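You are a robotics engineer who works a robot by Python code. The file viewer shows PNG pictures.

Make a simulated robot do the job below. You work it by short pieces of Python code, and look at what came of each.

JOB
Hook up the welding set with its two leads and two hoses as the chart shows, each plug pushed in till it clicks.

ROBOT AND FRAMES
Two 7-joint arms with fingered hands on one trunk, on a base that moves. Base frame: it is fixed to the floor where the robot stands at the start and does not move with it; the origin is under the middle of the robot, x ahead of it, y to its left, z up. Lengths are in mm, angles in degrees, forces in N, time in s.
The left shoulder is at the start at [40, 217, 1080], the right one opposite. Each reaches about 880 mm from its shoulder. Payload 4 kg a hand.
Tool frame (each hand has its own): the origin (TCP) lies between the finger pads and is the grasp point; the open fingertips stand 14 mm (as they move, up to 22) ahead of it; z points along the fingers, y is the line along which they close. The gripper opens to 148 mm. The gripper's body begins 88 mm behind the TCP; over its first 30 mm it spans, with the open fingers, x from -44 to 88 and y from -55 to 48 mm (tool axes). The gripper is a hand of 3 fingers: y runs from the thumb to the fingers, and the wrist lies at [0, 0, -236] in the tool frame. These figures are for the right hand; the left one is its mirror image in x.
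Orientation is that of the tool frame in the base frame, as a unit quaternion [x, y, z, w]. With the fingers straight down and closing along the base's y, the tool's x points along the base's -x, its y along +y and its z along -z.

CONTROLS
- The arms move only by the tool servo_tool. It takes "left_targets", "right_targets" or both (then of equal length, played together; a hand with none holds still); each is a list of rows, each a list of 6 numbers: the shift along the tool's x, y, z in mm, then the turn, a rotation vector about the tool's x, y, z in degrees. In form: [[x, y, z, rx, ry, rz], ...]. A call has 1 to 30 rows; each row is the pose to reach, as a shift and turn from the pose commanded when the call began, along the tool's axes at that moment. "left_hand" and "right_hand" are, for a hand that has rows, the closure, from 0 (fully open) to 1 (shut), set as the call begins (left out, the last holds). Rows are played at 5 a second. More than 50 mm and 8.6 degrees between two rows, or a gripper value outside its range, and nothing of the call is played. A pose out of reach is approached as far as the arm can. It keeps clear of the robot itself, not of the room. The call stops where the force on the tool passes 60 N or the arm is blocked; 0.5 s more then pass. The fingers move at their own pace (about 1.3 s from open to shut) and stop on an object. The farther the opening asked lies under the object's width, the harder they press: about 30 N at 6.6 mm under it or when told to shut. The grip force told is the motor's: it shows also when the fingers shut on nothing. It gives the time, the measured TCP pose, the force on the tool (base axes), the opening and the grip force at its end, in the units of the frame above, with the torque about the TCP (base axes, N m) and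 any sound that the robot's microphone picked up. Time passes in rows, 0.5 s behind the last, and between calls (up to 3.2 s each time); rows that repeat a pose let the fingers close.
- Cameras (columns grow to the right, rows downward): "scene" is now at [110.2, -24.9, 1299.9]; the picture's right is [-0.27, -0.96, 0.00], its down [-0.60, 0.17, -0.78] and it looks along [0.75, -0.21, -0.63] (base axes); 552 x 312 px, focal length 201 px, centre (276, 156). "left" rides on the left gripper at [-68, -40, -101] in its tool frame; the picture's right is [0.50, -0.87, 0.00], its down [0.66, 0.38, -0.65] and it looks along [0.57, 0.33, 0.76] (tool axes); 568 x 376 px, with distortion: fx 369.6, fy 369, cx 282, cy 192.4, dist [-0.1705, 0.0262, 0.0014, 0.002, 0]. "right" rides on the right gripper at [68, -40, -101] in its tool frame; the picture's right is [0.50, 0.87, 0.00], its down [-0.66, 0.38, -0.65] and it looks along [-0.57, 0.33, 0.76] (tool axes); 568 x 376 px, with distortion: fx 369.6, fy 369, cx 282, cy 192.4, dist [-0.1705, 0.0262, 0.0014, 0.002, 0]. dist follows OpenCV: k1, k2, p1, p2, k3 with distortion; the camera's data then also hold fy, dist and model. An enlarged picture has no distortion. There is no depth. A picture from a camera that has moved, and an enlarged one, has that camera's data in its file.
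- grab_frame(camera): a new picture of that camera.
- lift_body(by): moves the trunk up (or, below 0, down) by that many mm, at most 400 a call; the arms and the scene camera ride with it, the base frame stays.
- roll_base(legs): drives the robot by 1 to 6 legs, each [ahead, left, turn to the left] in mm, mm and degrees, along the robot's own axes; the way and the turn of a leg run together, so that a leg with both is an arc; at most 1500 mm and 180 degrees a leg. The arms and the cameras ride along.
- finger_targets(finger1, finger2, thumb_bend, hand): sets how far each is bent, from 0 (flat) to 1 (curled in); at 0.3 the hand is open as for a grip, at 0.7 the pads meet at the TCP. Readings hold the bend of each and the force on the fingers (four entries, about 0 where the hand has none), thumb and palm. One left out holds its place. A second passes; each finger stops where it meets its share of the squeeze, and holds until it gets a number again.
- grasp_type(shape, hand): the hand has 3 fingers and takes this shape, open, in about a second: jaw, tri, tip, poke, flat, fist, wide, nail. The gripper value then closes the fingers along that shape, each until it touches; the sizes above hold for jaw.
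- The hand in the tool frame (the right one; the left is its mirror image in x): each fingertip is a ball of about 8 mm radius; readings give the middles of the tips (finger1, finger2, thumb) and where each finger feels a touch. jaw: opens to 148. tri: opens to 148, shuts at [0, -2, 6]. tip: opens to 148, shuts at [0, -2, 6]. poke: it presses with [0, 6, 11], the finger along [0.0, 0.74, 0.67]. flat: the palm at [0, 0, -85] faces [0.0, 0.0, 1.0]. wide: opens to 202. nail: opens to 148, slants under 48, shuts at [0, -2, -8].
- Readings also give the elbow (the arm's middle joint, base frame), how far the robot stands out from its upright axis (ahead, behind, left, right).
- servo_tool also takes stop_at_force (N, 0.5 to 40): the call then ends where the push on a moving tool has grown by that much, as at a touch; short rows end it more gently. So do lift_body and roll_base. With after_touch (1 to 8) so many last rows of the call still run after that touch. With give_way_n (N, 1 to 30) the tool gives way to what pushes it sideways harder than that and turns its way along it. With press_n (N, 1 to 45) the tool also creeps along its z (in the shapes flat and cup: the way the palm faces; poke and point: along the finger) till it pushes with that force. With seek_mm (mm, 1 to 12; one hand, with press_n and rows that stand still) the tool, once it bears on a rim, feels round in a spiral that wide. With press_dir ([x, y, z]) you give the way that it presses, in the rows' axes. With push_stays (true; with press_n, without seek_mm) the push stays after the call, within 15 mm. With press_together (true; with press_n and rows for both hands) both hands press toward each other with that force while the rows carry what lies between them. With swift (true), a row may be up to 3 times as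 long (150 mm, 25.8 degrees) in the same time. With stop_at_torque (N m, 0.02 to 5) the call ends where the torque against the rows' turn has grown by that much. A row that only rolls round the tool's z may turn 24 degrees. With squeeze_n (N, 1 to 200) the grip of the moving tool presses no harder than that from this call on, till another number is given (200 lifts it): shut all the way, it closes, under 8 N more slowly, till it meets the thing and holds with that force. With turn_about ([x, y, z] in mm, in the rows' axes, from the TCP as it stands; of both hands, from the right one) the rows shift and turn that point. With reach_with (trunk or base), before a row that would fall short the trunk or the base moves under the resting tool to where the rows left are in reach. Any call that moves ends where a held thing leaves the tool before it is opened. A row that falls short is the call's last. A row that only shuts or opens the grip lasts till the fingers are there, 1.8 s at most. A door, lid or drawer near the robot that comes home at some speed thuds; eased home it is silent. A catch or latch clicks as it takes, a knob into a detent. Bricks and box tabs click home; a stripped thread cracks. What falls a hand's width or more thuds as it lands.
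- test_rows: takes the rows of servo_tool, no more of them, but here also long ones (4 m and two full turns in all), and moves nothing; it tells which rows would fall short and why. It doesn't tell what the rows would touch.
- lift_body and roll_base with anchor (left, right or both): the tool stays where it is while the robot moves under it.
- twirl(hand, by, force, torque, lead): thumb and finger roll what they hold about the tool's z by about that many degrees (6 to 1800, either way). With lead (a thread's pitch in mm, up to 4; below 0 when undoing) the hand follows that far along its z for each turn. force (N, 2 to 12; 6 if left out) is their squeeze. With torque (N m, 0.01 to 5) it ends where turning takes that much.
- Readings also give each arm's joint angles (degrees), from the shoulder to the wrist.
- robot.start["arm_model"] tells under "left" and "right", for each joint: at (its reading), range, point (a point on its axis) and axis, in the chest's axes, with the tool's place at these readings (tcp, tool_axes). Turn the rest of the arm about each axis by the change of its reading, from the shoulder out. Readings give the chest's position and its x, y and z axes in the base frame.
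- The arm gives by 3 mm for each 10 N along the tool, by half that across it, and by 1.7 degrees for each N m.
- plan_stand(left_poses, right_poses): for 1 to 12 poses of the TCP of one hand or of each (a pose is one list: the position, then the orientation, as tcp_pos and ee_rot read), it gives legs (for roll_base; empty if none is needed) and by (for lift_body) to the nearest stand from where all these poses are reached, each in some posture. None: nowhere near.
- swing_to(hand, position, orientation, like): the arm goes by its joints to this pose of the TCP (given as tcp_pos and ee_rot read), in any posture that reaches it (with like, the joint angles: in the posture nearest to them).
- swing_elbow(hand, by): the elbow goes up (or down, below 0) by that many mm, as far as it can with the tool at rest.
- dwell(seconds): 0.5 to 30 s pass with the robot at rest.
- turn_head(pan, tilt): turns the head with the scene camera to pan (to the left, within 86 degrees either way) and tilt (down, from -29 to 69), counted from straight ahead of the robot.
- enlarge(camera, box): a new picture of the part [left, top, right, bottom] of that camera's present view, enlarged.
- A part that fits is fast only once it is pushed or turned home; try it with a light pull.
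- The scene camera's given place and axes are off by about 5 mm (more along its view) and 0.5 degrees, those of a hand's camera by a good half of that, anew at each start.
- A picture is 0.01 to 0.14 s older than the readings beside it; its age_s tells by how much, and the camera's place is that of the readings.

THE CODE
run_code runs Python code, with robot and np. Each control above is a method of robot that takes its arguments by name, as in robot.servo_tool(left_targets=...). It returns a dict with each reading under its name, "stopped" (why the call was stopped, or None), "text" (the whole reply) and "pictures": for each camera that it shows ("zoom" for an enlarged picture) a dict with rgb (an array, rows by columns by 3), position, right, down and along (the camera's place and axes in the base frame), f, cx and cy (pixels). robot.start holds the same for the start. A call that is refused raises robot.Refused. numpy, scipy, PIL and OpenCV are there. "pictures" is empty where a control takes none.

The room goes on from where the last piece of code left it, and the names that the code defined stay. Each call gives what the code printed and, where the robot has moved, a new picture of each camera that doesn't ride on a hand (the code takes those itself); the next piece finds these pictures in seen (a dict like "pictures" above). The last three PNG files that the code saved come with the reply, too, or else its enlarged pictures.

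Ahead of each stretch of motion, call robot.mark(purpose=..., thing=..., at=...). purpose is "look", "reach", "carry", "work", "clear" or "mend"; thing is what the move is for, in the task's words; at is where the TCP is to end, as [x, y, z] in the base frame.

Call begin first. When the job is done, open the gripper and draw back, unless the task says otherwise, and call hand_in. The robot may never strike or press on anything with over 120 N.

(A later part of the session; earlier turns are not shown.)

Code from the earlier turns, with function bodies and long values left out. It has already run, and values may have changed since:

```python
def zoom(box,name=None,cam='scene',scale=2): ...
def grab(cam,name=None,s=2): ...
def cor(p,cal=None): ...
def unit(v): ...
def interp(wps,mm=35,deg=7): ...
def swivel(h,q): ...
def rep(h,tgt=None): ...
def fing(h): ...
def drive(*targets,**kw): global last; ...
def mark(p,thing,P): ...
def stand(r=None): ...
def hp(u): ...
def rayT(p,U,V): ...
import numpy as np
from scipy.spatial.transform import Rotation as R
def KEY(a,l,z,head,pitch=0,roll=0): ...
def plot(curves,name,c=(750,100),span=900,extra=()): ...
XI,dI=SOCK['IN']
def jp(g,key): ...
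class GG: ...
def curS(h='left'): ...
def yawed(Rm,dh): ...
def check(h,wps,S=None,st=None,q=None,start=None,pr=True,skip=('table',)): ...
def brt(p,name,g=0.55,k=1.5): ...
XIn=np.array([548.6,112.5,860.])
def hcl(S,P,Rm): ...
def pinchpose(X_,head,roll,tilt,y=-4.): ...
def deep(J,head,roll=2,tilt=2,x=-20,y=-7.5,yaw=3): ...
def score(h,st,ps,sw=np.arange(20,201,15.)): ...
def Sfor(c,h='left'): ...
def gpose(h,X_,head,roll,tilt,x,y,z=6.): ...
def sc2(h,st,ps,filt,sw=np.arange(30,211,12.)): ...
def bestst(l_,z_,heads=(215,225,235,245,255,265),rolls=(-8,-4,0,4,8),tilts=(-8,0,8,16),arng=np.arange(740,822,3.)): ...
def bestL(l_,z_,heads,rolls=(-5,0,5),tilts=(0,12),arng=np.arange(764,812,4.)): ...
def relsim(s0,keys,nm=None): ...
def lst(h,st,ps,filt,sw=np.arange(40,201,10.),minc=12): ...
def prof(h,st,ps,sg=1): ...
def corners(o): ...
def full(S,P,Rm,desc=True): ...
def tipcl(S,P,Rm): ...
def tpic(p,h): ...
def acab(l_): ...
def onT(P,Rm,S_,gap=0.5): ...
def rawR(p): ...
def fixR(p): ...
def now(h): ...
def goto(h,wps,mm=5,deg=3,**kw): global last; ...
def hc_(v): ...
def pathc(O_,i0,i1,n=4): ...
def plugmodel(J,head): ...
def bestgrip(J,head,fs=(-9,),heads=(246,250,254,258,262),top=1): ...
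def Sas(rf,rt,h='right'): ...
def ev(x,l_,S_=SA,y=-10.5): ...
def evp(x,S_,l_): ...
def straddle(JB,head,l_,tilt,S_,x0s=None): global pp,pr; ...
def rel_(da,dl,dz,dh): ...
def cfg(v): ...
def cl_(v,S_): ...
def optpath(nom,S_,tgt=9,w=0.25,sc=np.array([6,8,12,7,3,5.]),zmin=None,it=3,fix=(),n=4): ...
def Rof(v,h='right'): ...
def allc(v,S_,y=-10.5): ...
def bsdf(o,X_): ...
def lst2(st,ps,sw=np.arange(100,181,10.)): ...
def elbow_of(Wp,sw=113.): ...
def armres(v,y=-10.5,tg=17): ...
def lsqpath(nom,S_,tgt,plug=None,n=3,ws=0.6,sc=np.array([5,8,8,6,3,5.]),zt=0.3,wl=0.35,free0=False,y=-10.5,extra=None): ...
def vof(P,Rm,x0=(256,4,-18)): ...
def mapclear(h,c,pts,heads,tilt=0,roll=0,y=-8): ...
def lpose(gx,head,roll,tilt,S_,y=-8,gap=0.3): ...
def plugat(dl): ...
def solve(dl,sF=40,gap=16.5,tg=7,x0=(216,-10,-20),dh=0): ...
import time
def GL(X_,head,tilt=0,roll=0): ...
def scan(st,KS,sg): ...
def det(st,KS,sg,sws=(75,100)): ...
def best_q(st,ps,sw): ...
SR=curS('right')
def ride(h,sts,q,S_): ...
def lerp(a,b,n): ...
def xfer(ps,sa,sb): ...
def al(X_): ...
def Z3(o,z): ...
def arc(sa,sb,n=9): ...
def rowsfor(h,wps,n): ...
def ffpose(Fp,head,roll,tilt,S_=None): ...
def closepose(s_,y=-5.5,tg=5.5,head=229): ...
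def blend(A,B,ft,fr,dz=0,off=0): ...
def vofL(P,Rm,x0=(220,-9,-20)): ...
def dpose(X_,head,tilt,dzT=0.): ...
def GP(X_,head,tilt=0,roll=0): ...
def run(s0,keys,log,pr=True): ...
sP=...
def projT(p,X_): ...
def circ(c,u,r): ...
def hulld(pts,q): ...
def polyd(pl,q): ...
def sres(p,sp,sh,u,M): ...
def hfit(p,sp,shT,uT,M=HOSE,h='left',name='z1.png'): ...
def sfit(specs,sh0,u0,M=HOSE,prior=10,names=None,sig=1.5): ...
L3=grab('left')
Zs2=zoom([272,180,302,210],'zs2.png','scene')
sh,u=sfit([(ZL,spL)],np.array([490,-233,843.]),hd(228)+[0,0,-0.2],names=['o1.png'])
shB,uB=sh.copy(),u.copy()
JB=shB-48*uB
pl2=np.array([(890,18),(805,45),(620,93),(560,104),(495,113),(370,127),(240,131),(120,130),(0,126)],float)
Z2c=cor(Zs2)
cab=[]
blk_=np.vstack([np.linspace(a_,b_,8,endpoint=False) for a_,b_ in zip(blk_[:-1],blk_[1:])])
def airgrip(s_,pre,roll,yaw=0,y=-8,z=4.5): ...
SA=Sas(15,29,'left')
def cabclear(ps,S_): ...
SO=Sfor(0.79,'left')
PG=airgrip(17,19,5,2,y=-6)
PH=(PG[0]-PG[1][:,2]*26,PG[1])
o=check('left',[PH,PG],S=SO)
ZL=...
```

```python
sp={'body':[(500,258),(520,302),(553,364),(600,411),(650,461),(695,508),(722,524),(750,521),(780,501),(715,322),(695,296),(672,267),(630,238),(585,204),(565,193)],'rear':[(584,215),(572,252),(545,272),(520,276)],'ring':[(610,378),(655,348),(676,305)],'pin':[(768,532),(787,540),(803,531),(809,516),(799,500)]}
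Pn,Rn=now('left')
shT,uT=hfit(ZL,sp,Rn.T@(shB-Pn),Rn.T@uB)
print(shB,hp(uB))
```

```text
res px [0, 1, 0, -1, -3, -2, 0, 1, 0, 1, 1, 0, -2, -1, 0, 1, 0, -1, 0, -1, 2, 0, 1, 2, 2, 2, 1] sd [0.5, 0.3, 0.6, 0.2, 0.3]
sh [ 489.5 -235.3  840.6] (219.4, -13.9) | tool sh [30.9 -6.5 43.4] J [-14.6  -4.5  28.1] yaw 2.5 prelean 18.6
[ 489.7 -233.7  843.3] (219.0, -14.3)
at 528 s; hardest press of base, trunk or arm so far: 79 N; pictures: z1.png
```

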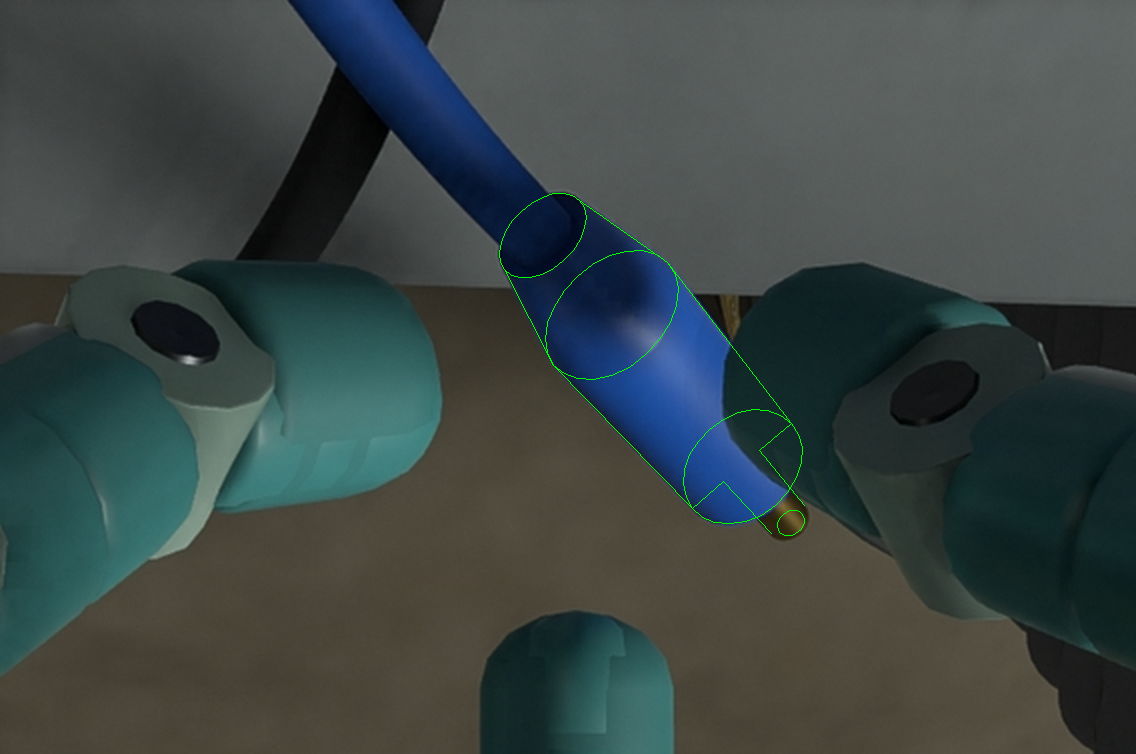

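```python
Jt=shT-48*uT; tgt=np.array([0,-5.2,6.2]); dT=(Jt+16.3*uT)-tgt; print(dT)
PG=(Pn+Rn@dT,Rn); o=check('left',[PG],S=SO)
if o['ok']:
    goto('left',[PG],mm=4.5,stop_at_force=3,hold=1)
    ZL=zoom([200,60,370,250],'zl.png','left')
```

```text
[ 0.8  0.  27.1]
check {'err': 0.2, 'arm': (82.1, 'inverter', 12, 1), 'hand': (21.0, 'inverter', 32, 0), 'marg': 10} [  81.   66. -119.  100.  103.  -62.  162.] sw 117
left stop None t 529.8 P [ 511.1 -211.9  853.6] F [-1.1  0.4  1. ] T [ 0.  -0.1  0. ] q [  81.   67. -118.  101.  102.  -62.  162.] sw 117 elbow [ 295. -119. 1255.] 
  >> left joints allow a turn about the tool's z of: [330.0, -10.0]
  >> hardest press of base, trunk or arm so far: 79 N
  >> stops so far: 2
left tips [[-20.4, 10.8, 5.6], [21.0, 11.6, 5.5], [0.0, -23.7, 5.8]] bend [0.62, 0.61, 0.62] ff [0.1, 0.1, 0.1, 0.0, 0.1, 0.0] w 30.9 gf 0.1
at 530 s; hardest press of base, trunk or arm so far: 79 N; pictures: scene, zl.png
```

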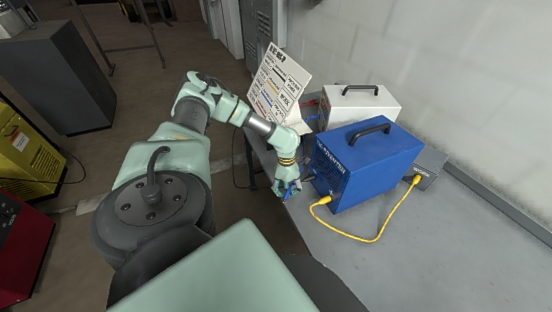

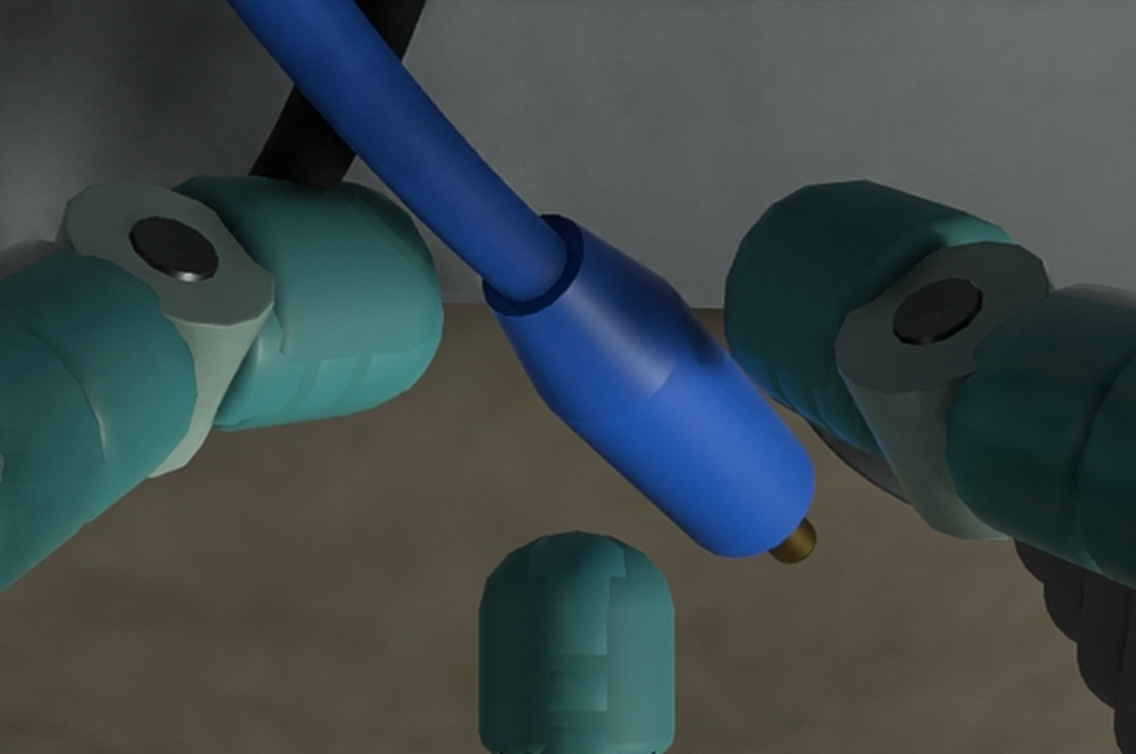

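```python
sp={'body':[(483,290),(510,345),(548,408),(600,456),(660,510),(700,544),(735,557),(770,549),(805,515),(815,480),(800,442),(765,400),(735,362),(690,305),(668,280),(620,251),(575,222),(550,214)],'rear':[(584,245),(572,285),(545,308),(515,316)],'ring':[(600,420),(655,392),(690,345)],'pin':[(778,558),(793,563),(810,554),(817,538),(811,523)]}
shT,uT=hfit(ZL,sp,shT-dT,uT); Jt=shT-48*uT; print('at x=0',Jt-Jt[0]/uT[0]*uT,'s',-Jt[0]/uT[0])
```

```text
res px [0, 1, 0, 1, 0, -1, 0, 1, 0, 0, -1, -1, -1, 1, 0, -1, 0, 0, -1, 0, 0, 0, 0, 0, 1, 0, 1, 1, 0, 6] sd [0.4, 0.2, 0.4, 0.1, 0.2]
sh [ 490.4 -234.8  835.3] (218.1, -16.2) | tool sh [28.9 -5.3 21.5] J [-15.9  -4.6   4.5] yaw 1.0 prelean 20.8
at x=0 [ 0.  -4.8 10.5] s 17.020467431084608
at 530 s; hardest press of base, trunk or arm so far: 79 N; pictures: z1.png
```

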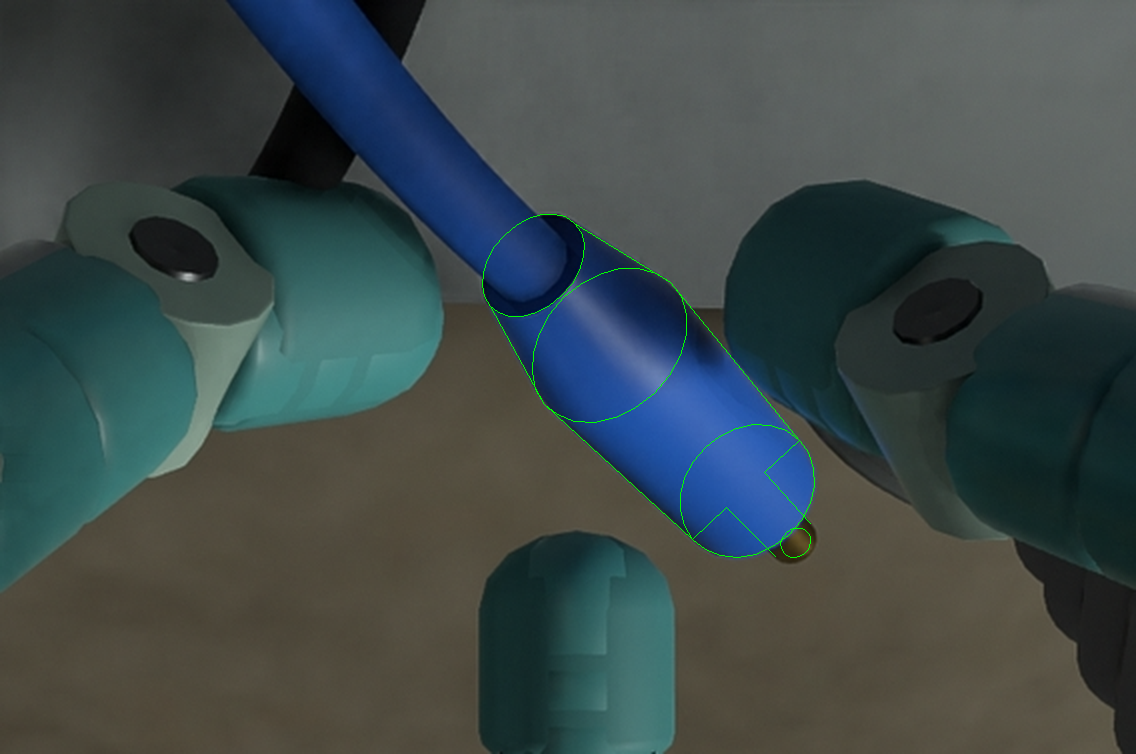

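```python
last=robot.finger_targets(finger1=0.66,finger2=0.648,hand='left'); fing('left')
ZL=zoom([200,60,370,250],'zl.png','left')
```

```text
left tips [[-13.3, 8.7, 5.9], [16.7, 9.9, 5.9], [0.0, -23.7, 5.8]] bend [0.66, 0.64, 0.61] ff [0.0, 0.0, 0.0, 0.0, 0.0, 0.0] w 19.2 gf 0.0
at 531 s; hardest press of base, trunk or arm so far: 79 N; pictures: scene, zl.png
```

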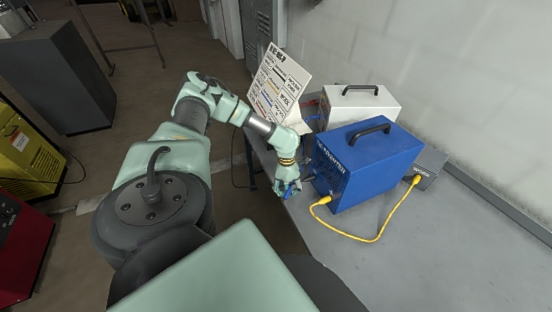

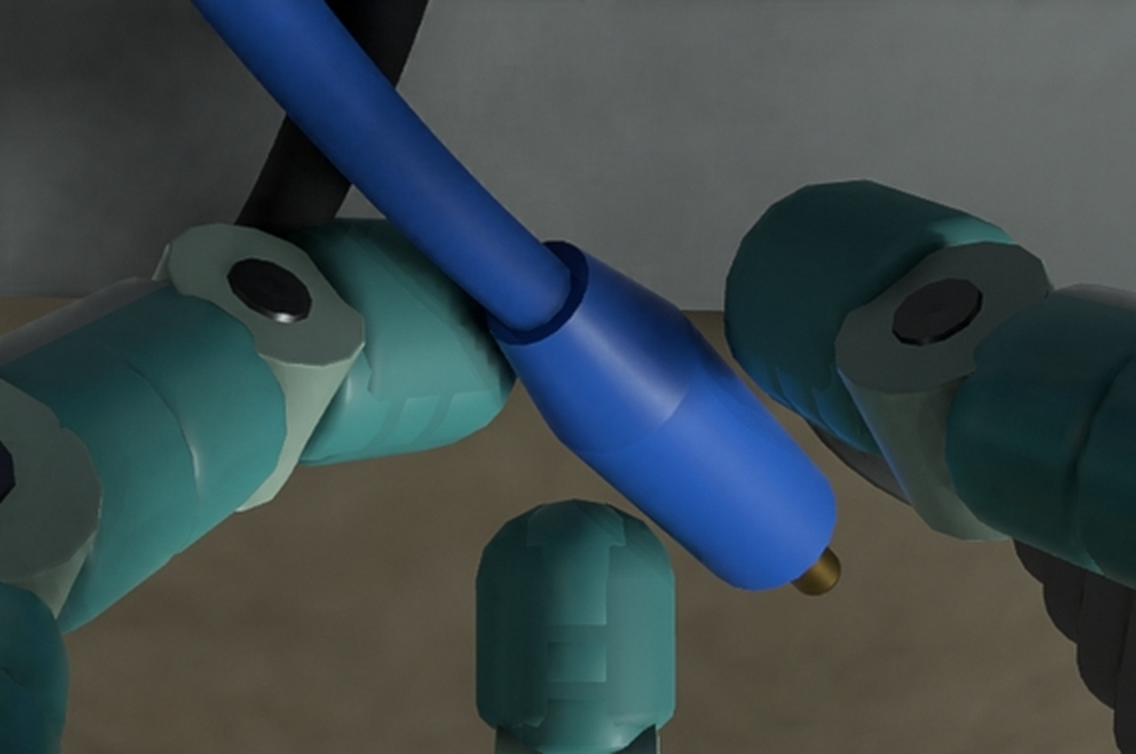

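```python
sp={'body':[(487,320),(520,380),(558,438),(610,482),(670,533),(720,578),(752,590),(790,582),(826,548),(836,512),(820,470),(780,420),(740,375),(700,331),(678,306),(630,278),(580,249),(555,241)],'rear':[(588,272),(576,312),(550,336),(520,344)],'ring':[(610,452),(665,424),(700,375)],'pin':[(800,590),(815,595),(833,586),(840,570),(836,556)]}
shT,uT=hfit(ZL,sp,shT,uT); Jt=shT-48*uT; print('at x=0',Jt-Jt[0]/uT[0]*uT,'s',-Jt[0]/uT[0])
```

```text
res px [0, 1, -1, -1, -2, 0, 0, 1, 1, 0, -1, 2, 1, -1, 0, 0, -1, -1, 0, 0, -1, -1, -1, 2, 0, 1, 2, 0, 1, 5] sd [0.4, 0.2, 0.4, 0.1, 0.2]
sh [ 490.6 -236.1  840.3] (219.4, -14.6) | tool sh [29.8 -6.7 16.3] J [-15.4  -4.8   0.5] yaw 2.4 prelean 19.3
at x=0 [ 0.  -5.5  5.9] s 16.35456667427111
at 531 s; hardest press of base, trunk or arm so far: 79 N; pictures: z1.png
```

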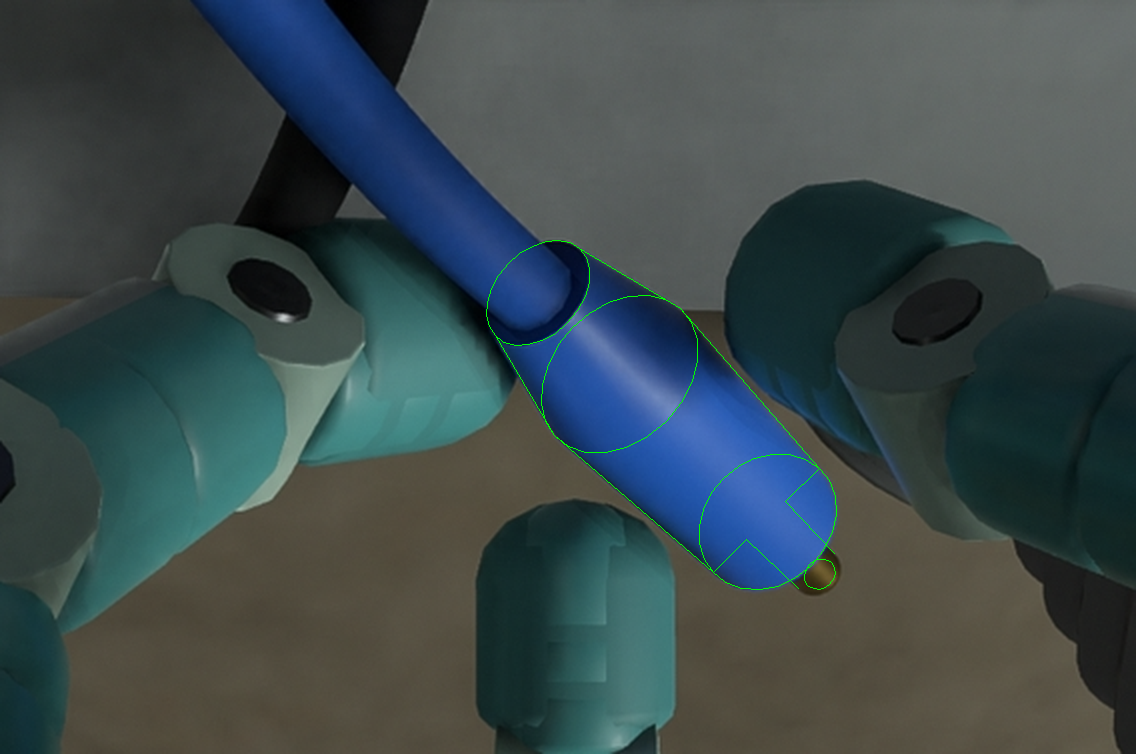

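```python
mark('reach','blue hose plug',now('left')[0])
last=robot.servo_tool(left_targets=[[0,0,0,0,0,0]]*7,left_hand=1.0,squeeze_n=30); rep('left'); fing('left')
ZL=zoom([200,60,370,250],'zl.png','left')
```

```text
left stop None t 532.6 P [ 511.3 -212.1  853.2] F [ 0.9  0.4 -0.3] T [0. 0. 0.] q [  81.   67. -118.  101.  102.  -62.  162.] sw 117 elbow [ 298. -118. 1253.] 
  >> left_mean force: [0.33, 0.01, 0.01]
  >> left_touch: [[-2.5, 3.9, 2.5], -, [-0.4, -12.5, 4.6]]
  >> right_mean force: [-0.13, 0.14, -0.11]
  >> left joints allow a turn about the tool's z of: [330.0, -10.0]
  >> hardest press of base, trunk or arm so far: 79 N
  >> stops so far: 2
left tips [[-5.0, 4.0, 3.1], [5.0, 4.4, 2.1], [0.1, -17.6, 4.6]] bend [0.72, 0.72, 0.64] ff [32.5, 0.0, 0.0, 0.1, 26.7, 0.0] w 17.0 gf 29.6
at 533 s; hardest press of base, trunk or arm so far: 79 N; pictures: scene, zl.png
```

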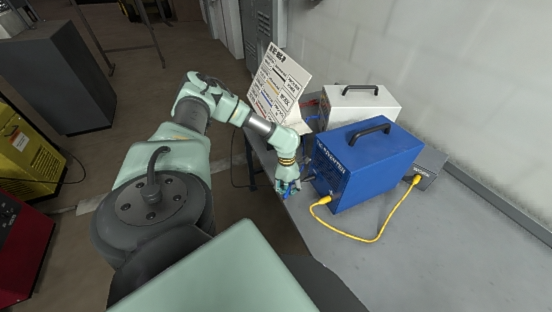

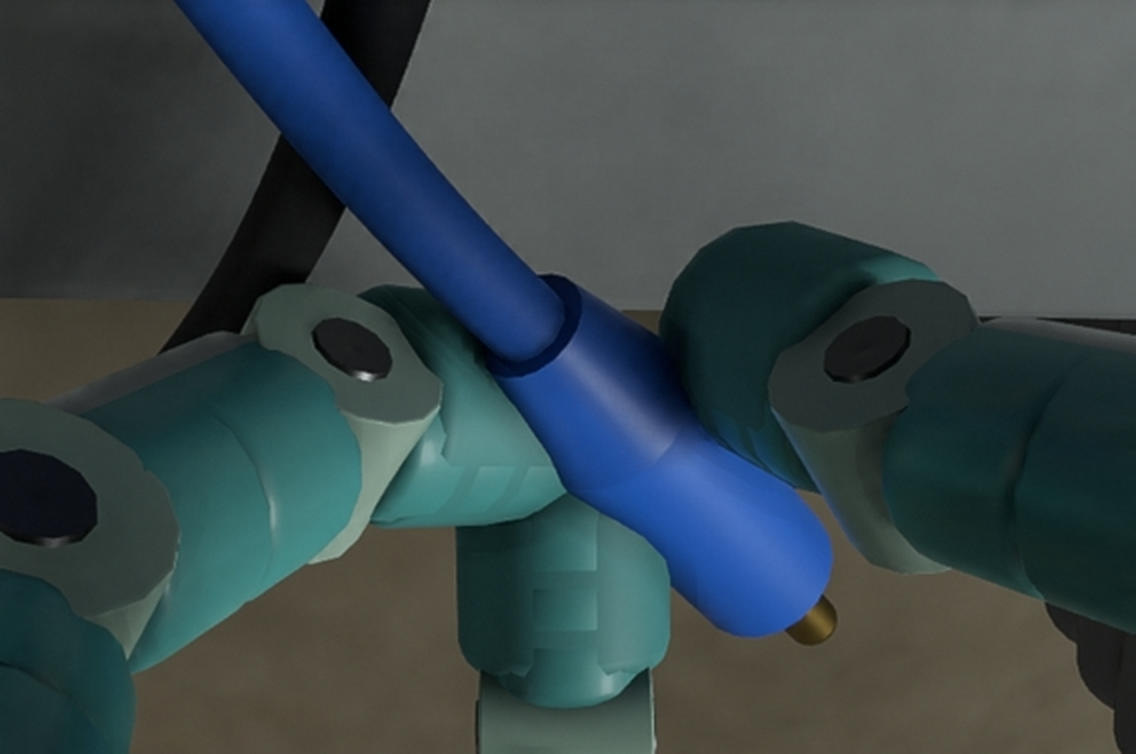

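```python
sp={'body':[(484,352),(515,408),(555,470),(690,600),(720,626),(750,637),(788,628),(822,595),(833,560),(818,518),(800,495),(650,331),(620,312),(575,281),(550,274)],'rear':[(581,305),(569,345),(545,369),(515,377)],'ring':[(610,487),(660,458),(680,432)],'pin':[(795,640),(812,645),(830,636),(837,620),(832,606)]}
shT,uT=hfit(ZL,sp,shT,uT); Jt=shT-48*uT; print('at x=0',Jt-Jt[0]/uT[0]*uT,'s',-Jt[0]/uT[0])
```

```text
res px [0, -2, -5, -1, -2, 1, 2, 1, 0, 0, 0, -1, -1, 1, 2, 1, -1, -1, -1, -1, 5, 2, 1, 0, 1, 0, 0] sd [0.5, 0.2, 0.5, 0.2, 0.3]
sh [ 486.9 -235.6  843.7] (218.3, -11.3) | tool sh [32.9 -4.5 12.9] J [-13.2  -3.2  -0.3] yaw 1.6 prelean 16.0
at x=0 [ 0.  -3.6  3.5] s 13.756351745085261
at 533 s; hardest press of base, trunk or arm so far: 79 N; pictures: z1.png
```

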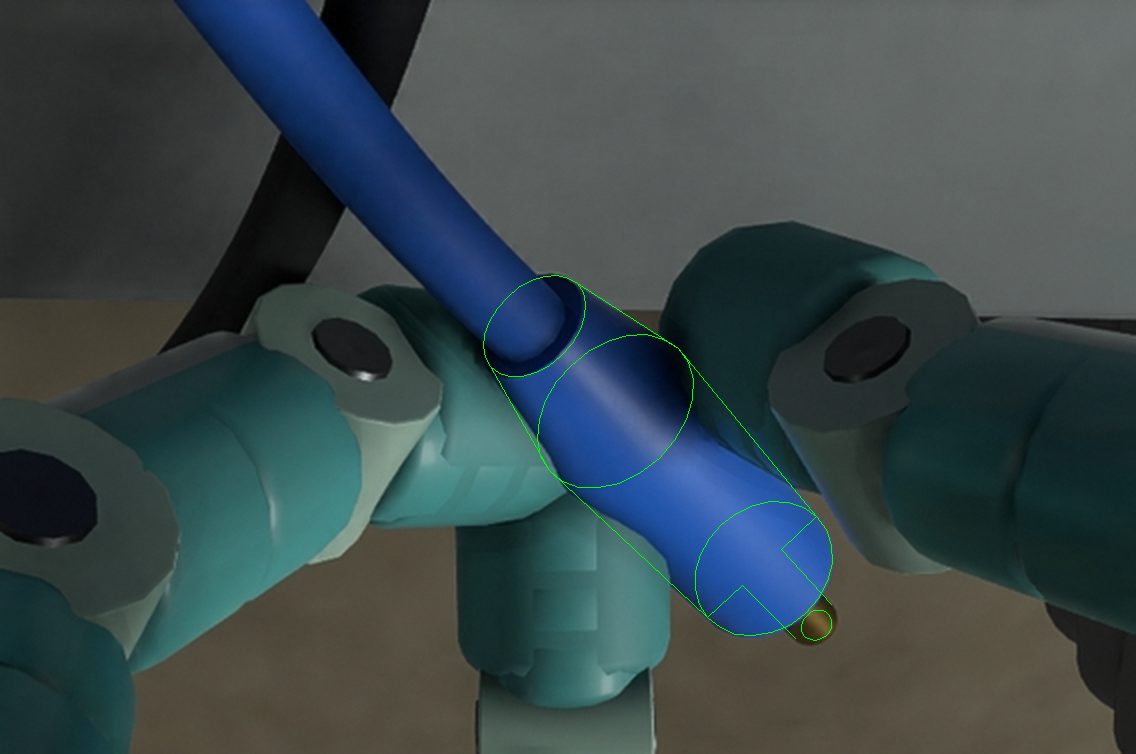

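```python
log=[]; t0=time.time()
sQ=run(sP,[KEY(500,-232,895,205),KEY(524,-206,855,218,-11)],log,pr=False)
keysA=[KEY(485,-165,880,190,-8),KEY(450,-110,878,145,-5),KEY(445,-35,878,145,-5),KEY(440,40,878,145,-5),KEY(455,80,870,85,0),KEY(468,105,862,25,0),KEY(478,116,860,-3,0),KEY(500.5,114.8,860,-3,0)]
log=[]; sA_=run(sQ,keysA,log); plot(log,'pl.png',c=(650,0),span=650)
keysB=[KEY(485,-165,880,190,-8),KEY(462,-120,878,130,-5),KEY(460,-45,878,130,-5),KEY(458,30,878,130,-5),KEY(466,75,870,70,0),KEY(472,105,862,20,0),KEY(478,116,860,-3,0),KEY(500.5,114.8,860,-3,0)]
log=[]; sB_=run(sQ,keysB,log); plot(log,'pl2.png',c=(650,0),span=650)
print(time.time()-t0)
```

```text
[ 485. -165.  880.] (198.7, -1.6) {'A': ([-0.5, -0.9, -0.2], [-24.0, -23.0, 5.0]), 'h': ([1.1, 1.0, -0.4], [10.0, 37.0, 47.0])}
[ 450. -110.  878.] (163.3, 0.6) {'A': ([-0.6, -1.1, -0.2], [-25.0, -28.0, 11.0]), 'h': ([1.5, 1.0, -0.4], [26.0, 20.0, 96.0])}
[445. -35. 878.] (154.8, -1.5) {'A': ([-0.7, -1.2, -0.2], [-27.0, -27.0, 10.0]), 'h': ([0.7, 0.3, -0.2], [18.0, 11.0, 52.0])}
[440.  40. 878.] (149.9, -2.7) {'A': ([-0.5, -0.9, -0.1], [-30.0, -34.0, 5.0]), 'h': ([0.6, -0.0, -0.2], [12.0, 7.0, 26.0])}
[455.  80. 870.] (104.4, 1.9) {'A': ([-0.3, -0.8, -0.1], [-31.0, -34.0, 5.0]), 'h': ([1.0, 0.1, -0.1], [10.0, -8.0, 101.0])}
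[468. 105. 862.] (48.5, 2.6) {'A': ([-0.1, -0.8, -0.1], [-33.0, -35.0, 6.0]), 'h': ([1.2, 0.0, -0.1], [3.0, -15.0, 123.0])}
[478. 116. 860.] (21.5, 3.4) {'A': ([-0.1, -0.8, -0.0], [-33.0, -36.0, 7.0]), 'h': ([1.2, -0.1, -0.1], [-0.0, -18.0, 128.0])}
[500. 115. 860.] (32.9, 3.5) {'A': ([-0.5, -1.1, -0.1], [-31.0, -31.0, 10.0]), 'h': ([-3.2, -0.3, -0.0], [-7.0, -21.0, 187.0])}
[ 485. -165.  880.] (198.7, -1.6) {'A': ([-0.5, -0.9, -0.2], [-24.0, -23.0, 5.0]), 'h': ([1.1, 1.0, -0.4], [10.0, 37.0, 47.0])}
[ 462. -120.  878.] (149.9, 0.5) {'A': ([-0.6, -1.1, -0.2], [-24.0, -25.0, 12.0]), 'h': ([1.3, 1.0, -0.3], [29.0, 13.0, 105.0])}
[460. -45. 878.] (140.6, -2.1) {'A': ([-0.7, -1.2, -0.1], [-25.0, -22.0, 10.0]), 'h': ([0.6, 0.3, -0.1], [17.0, 4.0, 56.0])}
[458.  30. 878.] (135.2, -3.8) {'A': ([-0.6, -0.9, -0.1], [-28.0, -27.0, 4.0]), 'h': ([0.4, 0.0, -0.1], [8.0, -0.0, 27.0])}
[466.  75. 870.] (90.1, 1.8) {'A': ([-0.1, -0.7, -0.0], [-31.0, -28.0, 2.0]), 'h': ([0.9, 0.1, -0.1], [8.0, -13.0, 105.0])}
[472. 105. 862.] (43.5, 3.0) {'A': ([0.1, -0.5, 0.0], [-33.0, -32.0, 2.0]), 'h': ([1.1, 0.0, -0.1], [1.0, -18.0, 123.0])}
[478. 116. 860.] (21.5, 3.8) {'A': ([0.2, -0.5, 0.0], [-34.0, -33.0, 3.0]), 'h': ([1.2, -0.1, -0.1], [-2.0, -21.0, 128.0])}
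[500. 115. 860.] (32.9, 4.0) {'A': ([-0.3, -0.8, -0.0], [-32.0, -29.0, 5.0]), 'h': ([-3.2, -0.3, -0.0], [-9.0, -24.0, 187.0])}
32.830339193344116
at 533 s; hardest press of base, trunk or arm so far: 79 N; pictures: pl.png, pl2.png
```

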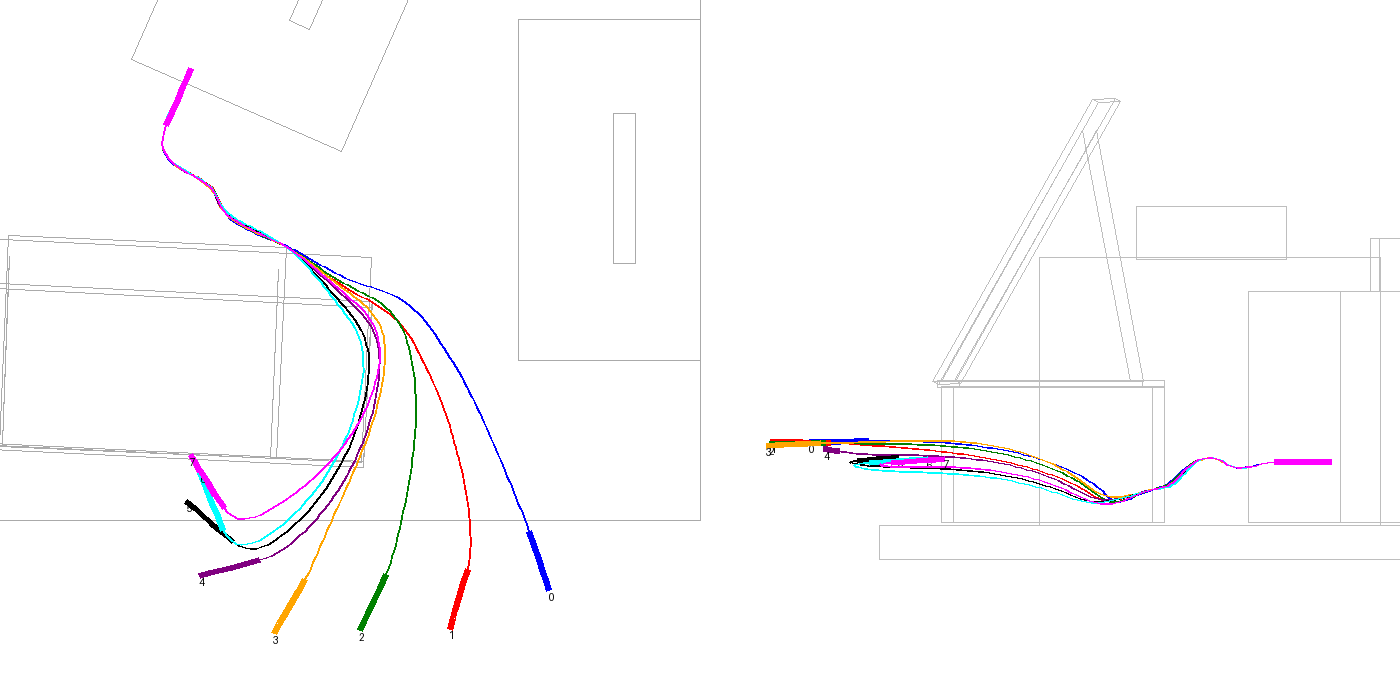

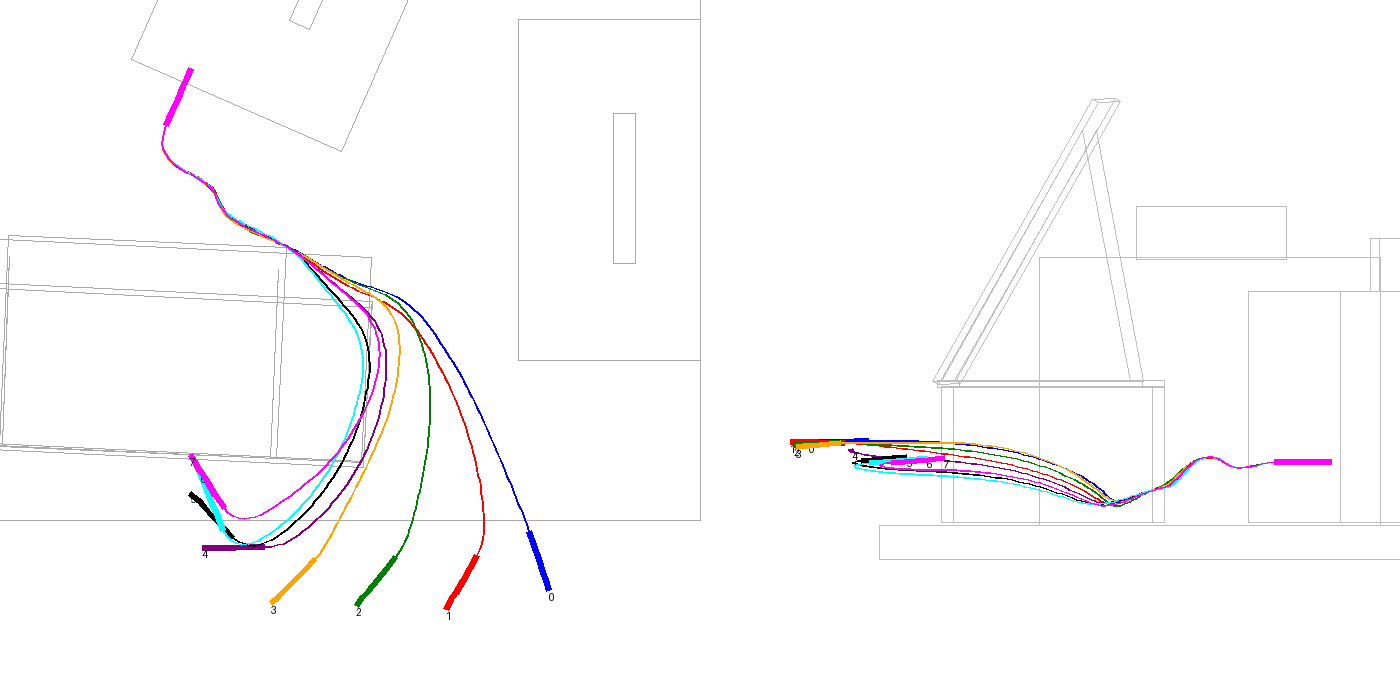

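```python
gB=GG('left',shT,uT); SP=curS('left'); SP[[4,11,18],3]+=2
A1=[jp(gB,k) for k in (KEY(500,-185,880,203,-9),KEY(470,-145,884,170,-7),KEY(452,-110,880,135,-4))]
o1=check('left',A1,S=SP); print([cabclear(ps,SP) for ps in interp([now('left')]+A1,15,8)])
st0=stand(); st1=(st0[0]-5,st0[1]+150,st0[2],st0[3]); ps1=xfer(A1[-1],st0,st1)
print(ride('left',lerp(st0,st1,4),np.array(o1['q'][-1]),SP))
Jh=XIn-(64+14)*dI; print(Jh)
A2=[jp(gB,k) for k in (KEY(455,78,872,80,0),KEY(464,105,864,25,0),KEY(*Jh,-2.7,0))]
o2=check('left',A2,S=SP,st=st1,q=np.array(o1['q'][-1]),start=ps1); print(np.array(o2['q'])[::5].round(0))
A3=[jp(gB,KEY(*(XIn-48*dI),-2.7,0))]
o3=check('left',A3,S=SP,st=st1,q=np.array(o2['q'][-1]),start=A2[-1])
print(ride('right',[st0,st1],np.array(last['right_joint angles']),SR))
```

```text
check {'err': 0.2, 'arm': (83.1, 'inverter', 12, 0), 'hand': (23.9, 'inverter', 32, 0), 'marg': 13} [  84.   75. -118.   99.   97.  -79.   83.] sw 116
[12.9, 21.0, 29.8, 31.7, 34.5, 37.9, 42.0, 46.4, 48.3, 50.6, 53.5, 56.5, 59.7]
[((124.3, 'inverter'), (78.7, 'table'), [445.0, -98.0, 882.0]), ((108.9, 'board'), (64.8, 'board'), [444.0, -48.0, 882.0]), ((95.9, 'board'), (41.6, 'board'), [442.0, 2.0, 882.0]), ((97.3, 'board'), (44.9, 'board'), [440.0, 52.0, 882.0])]
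[470.7 116.2 860. ]
check {'err': 0.2, 'arm': (97.6, 'board', 12, 0), 'hand': (30.4, 'torch', 11, 24), 'marg': 29} [  76.   79. -115.   82.  112.  -43. -101.] sw 122
[[  83.   75. -118.   99.   96.  -79.   79.]
 [  82.   76. -117.  100.   88.  -75.   58.]
 [  81.   77. -117.  100.   81.  -68.   34.]
 [  80.   80. -117.   98.   77.  -57.    4.]
 [  80.   81. -118.   94.   83.  -47.  -34.]
 [  78.   80. -117.   87.  100.  -42.  -76.]]
check {'err': 0.0, 'arm': (112.0, 'board', 12, 1), 'hand': (2.0, 'torch', 11, 1), 'marg': 32} [  77.   75. -115.   78.  113.  -44. -100.] sw 121
[((383.0, 'table'), (214.2, 'table'), [519.0, -1071.0, 952.0]), ((336.5, 'table'), (136.9, 'table'), [514.0, -921.0, 952.0])]
at 533 s; hardest press of base, trunk or arm so far: 79 N; pictures: none, as the robot has not moved
```

```python
mark('carry','blue hose plug to TORCH BOX IN',A2[-1][0])
goto('left',A1,mm=6,deg=4.5,stop_at_force=7)
ZL=zoom([200,60,370,250],'zl.png','left')
```

```text
left stop None t 538.9 P [443.5 -97.5 880. ] F [ 1.4  1.3 -0.9] T [ 0.  -0.   0.1] q [  84.   75. -118.  100.   97.  -79.   83.] sw 115 elbow [ 242. -111. 1267.] 
  >> left_touch: [-, -, [1.4, -12.9, 3.8]]
  >> left joints allow a turn about the tool's z of: [250.0, -90.0]
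  >> hardest press of base, trunk or arm so far: 79 N
  >> stops so far: 2
left tips [[-4.2, 3.8, 2.3], [6.6, 4.3, 2.6], [0.1, -17.6, 4.6]] bend [0.72, 0.71, 0.64] ff [0.0, 0.0, 0.0, 0.0, 26.7, 0.0] w 16.9 gf 30.3
at 539 s; hardest press of base, trunk or arm so far: 79 N; pictures: scene, zl.png
```

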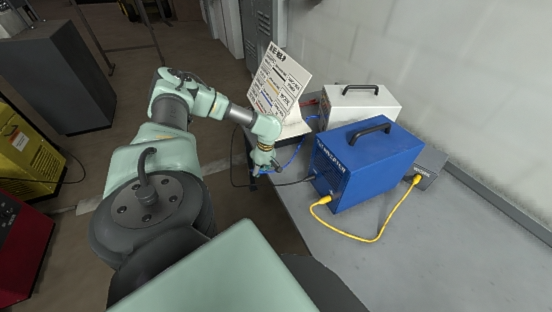

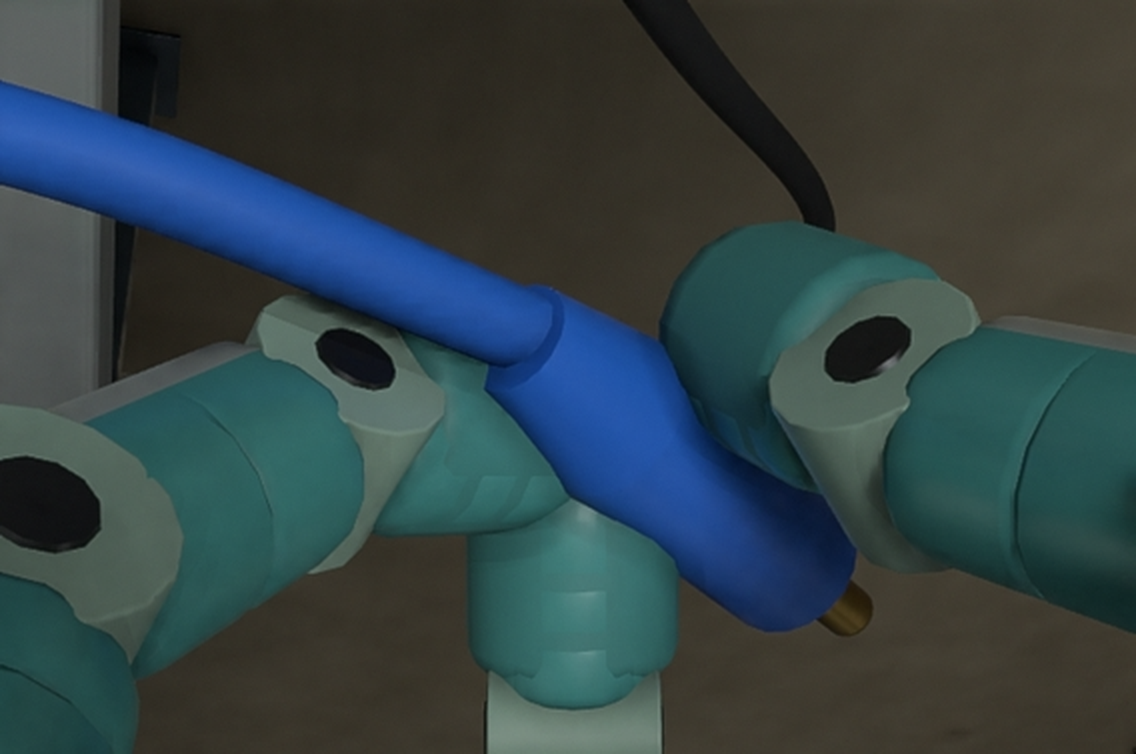

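```python
st0=stand(); drive((st0[0]-5,st0[1]+150,st0[2])); rep('left'); fing('left')
if last['stopped'] is None and last['left_grip_width']>12:
    o2=check('left',A2,S=SP)
    if o2['ok'] and o2['hand'][0]>15:
        goto('left',A2,mm=6,deg=5.2,stop_at_force=7)
ZL=zoom([200,60,370,250],'zl.png','left'); L4=grab('left'); brt(L4,'l4.png')
```

```text
stand [ 219.2 -543.9   13.9 1292.5] None chest [ 223.  -542.9 1292.5] [0.0029, 0.0019, 1.0] []
left stop None t 540.8 P [437.7  51.2 878.4] F [ 0.1 -0.3  0. ] T [-0. -0.  0.] q [  84.   75. -118.  100.   97.  -79.   83.] sw 115 elbow [ 235.   36. 1268.] 
  >> left_touch: [-, -, [0.4, -12.4, 4.1]]
  >> hardest press of base, trunk or arm so far: 79 N
  >> stops so far: 2
left tips [[-4.2, 3.8, 2.3], [6.6, 4.3, 2.6], [0.1, -17.6, 4.6]] bend [0.72, 0.72, 0.64] ff [0.0, 0.0, 0.1, 0.0, 27.0, 0.0] w 16.9 gf 29.6
check {'err': 0.2, 'arm': (98.7, 'board', 12, 0), 'hand': (30.4, 'torch', 11, 24), 'marg': 29} [  77.   79. -115.   81.  112.  -43. -100.] sw 121
left stop None t 546.9 P [484.4 110.2 864.4] F [ 1.9 -0.3 -0.2] T [-0.  -0.1  0.1] q [  75.   80. -112.   82.  113.  -44. -101.] sw 120 elbow [ 205.   40. 1256.] 
  >> left_touch: [-, -, [0.7, -12.0, 2.0]]
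  >> left joints allow a turn about the tool's z of: [70.0, -280.0]
  >> hardest press of base, trunk or arm so far: 79 N
  >> stops so far: 2
left tips [[-3.2, 5.0, 1.6], [7.0, 2.8, 2.5], [0.1, -17.6, 4.6]] bend [0.72, 0.72, 0.64] ff [0.0, 0.0, 0.0, 0.0, 24.5, 0.0] w 17.1 gf 30.2
at 548 s; hardest press of base, trunk or arm so far: 79 N; pictures: scene, zl.png, l4.png
```

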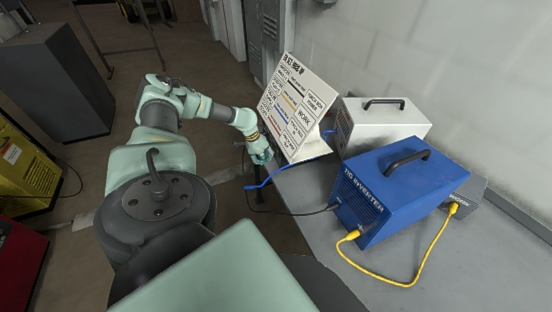

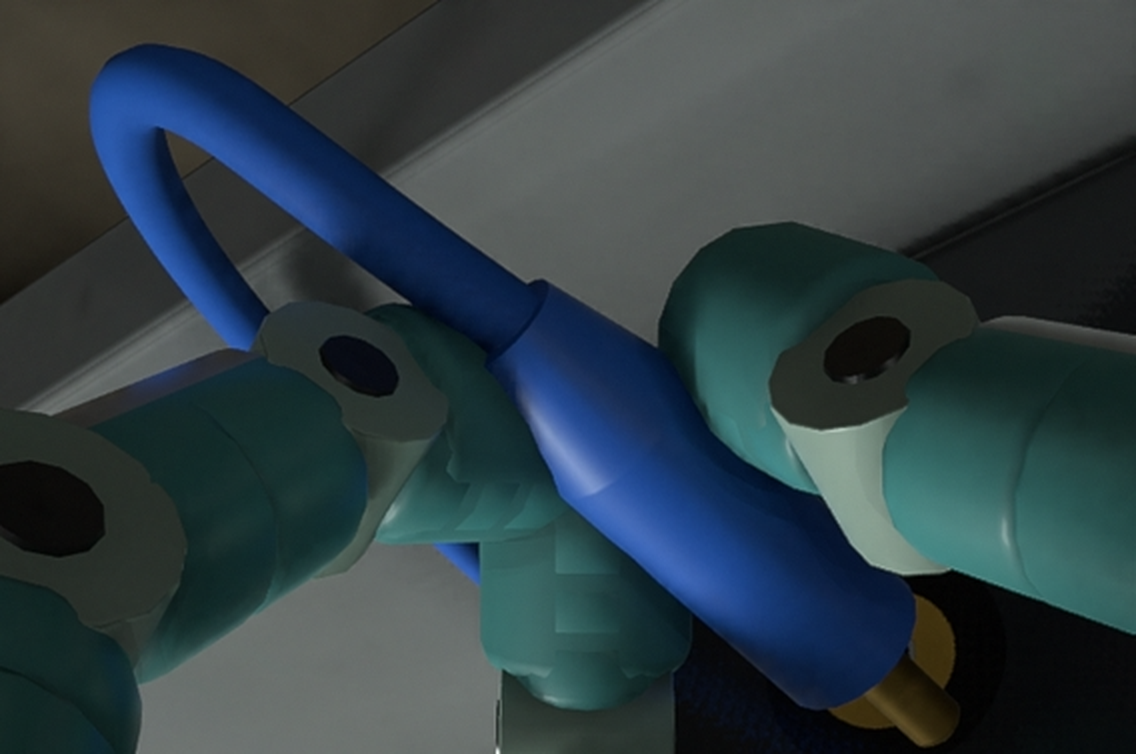

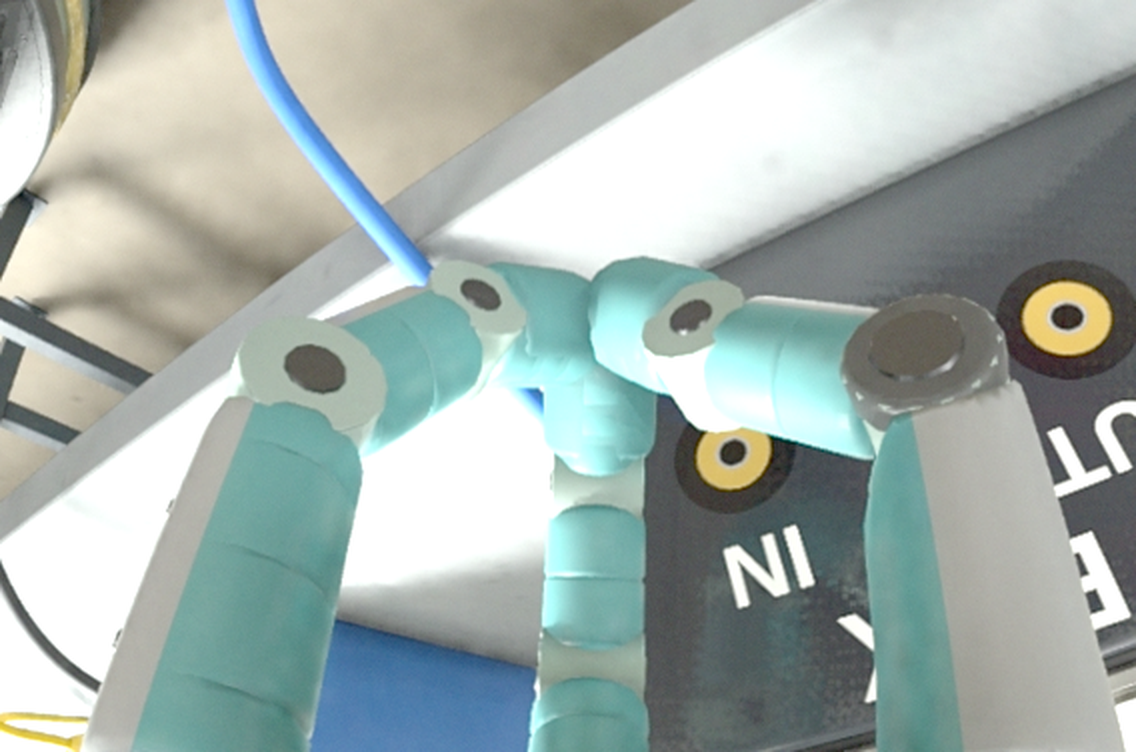

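```python
Zs=zoom([225,125,345,215],'zs.png','scene'); Zs3=zoom([235,170,275,200],'zs3.png','scene'); L5=grab('left'); brt(L5,'l5.png')
sp={'body':[(487,365),(515,410),(558,492),(620,548),(700,622),(770,682),(805,708),(840,705),(885,675),(912,640),(915,600),(895,574),(640,335),(600,313),(550,282)],'rear':[(545,298),(528,328),(500,352)],'ring':[(590,495),(620,478)],'pin':[(880,704),(920,740),(940,745),(958,728),(955,700),(925,668)]}
a_,b_=hfit(ZL,sp,np.array([35,-6,0.]),unit(np.array([1,-0.1,-0.1])))
```

```text
res px [-17, -13, -1, 0, 3, 2, 1, 0, -1, 2, -2, -2, 0, -1, 0, -3, -3, 0, -1, 0, 3, 2, 0, 3, 1, 2] sd [0.5, 0.2, 0.2, 0.2, 0.5]
sh [515.3 119.1 875.5] (10.5, 20.0) | tool sh [ 33.1 -12.   -1.8] J [-13.4  -0.7   1.7] yaw 13.8 prelean -4.2
at 549 s; hardest press of base, trunk or arm so far: 79 N; pictures: zs3.png, l5.png, z1.png
```

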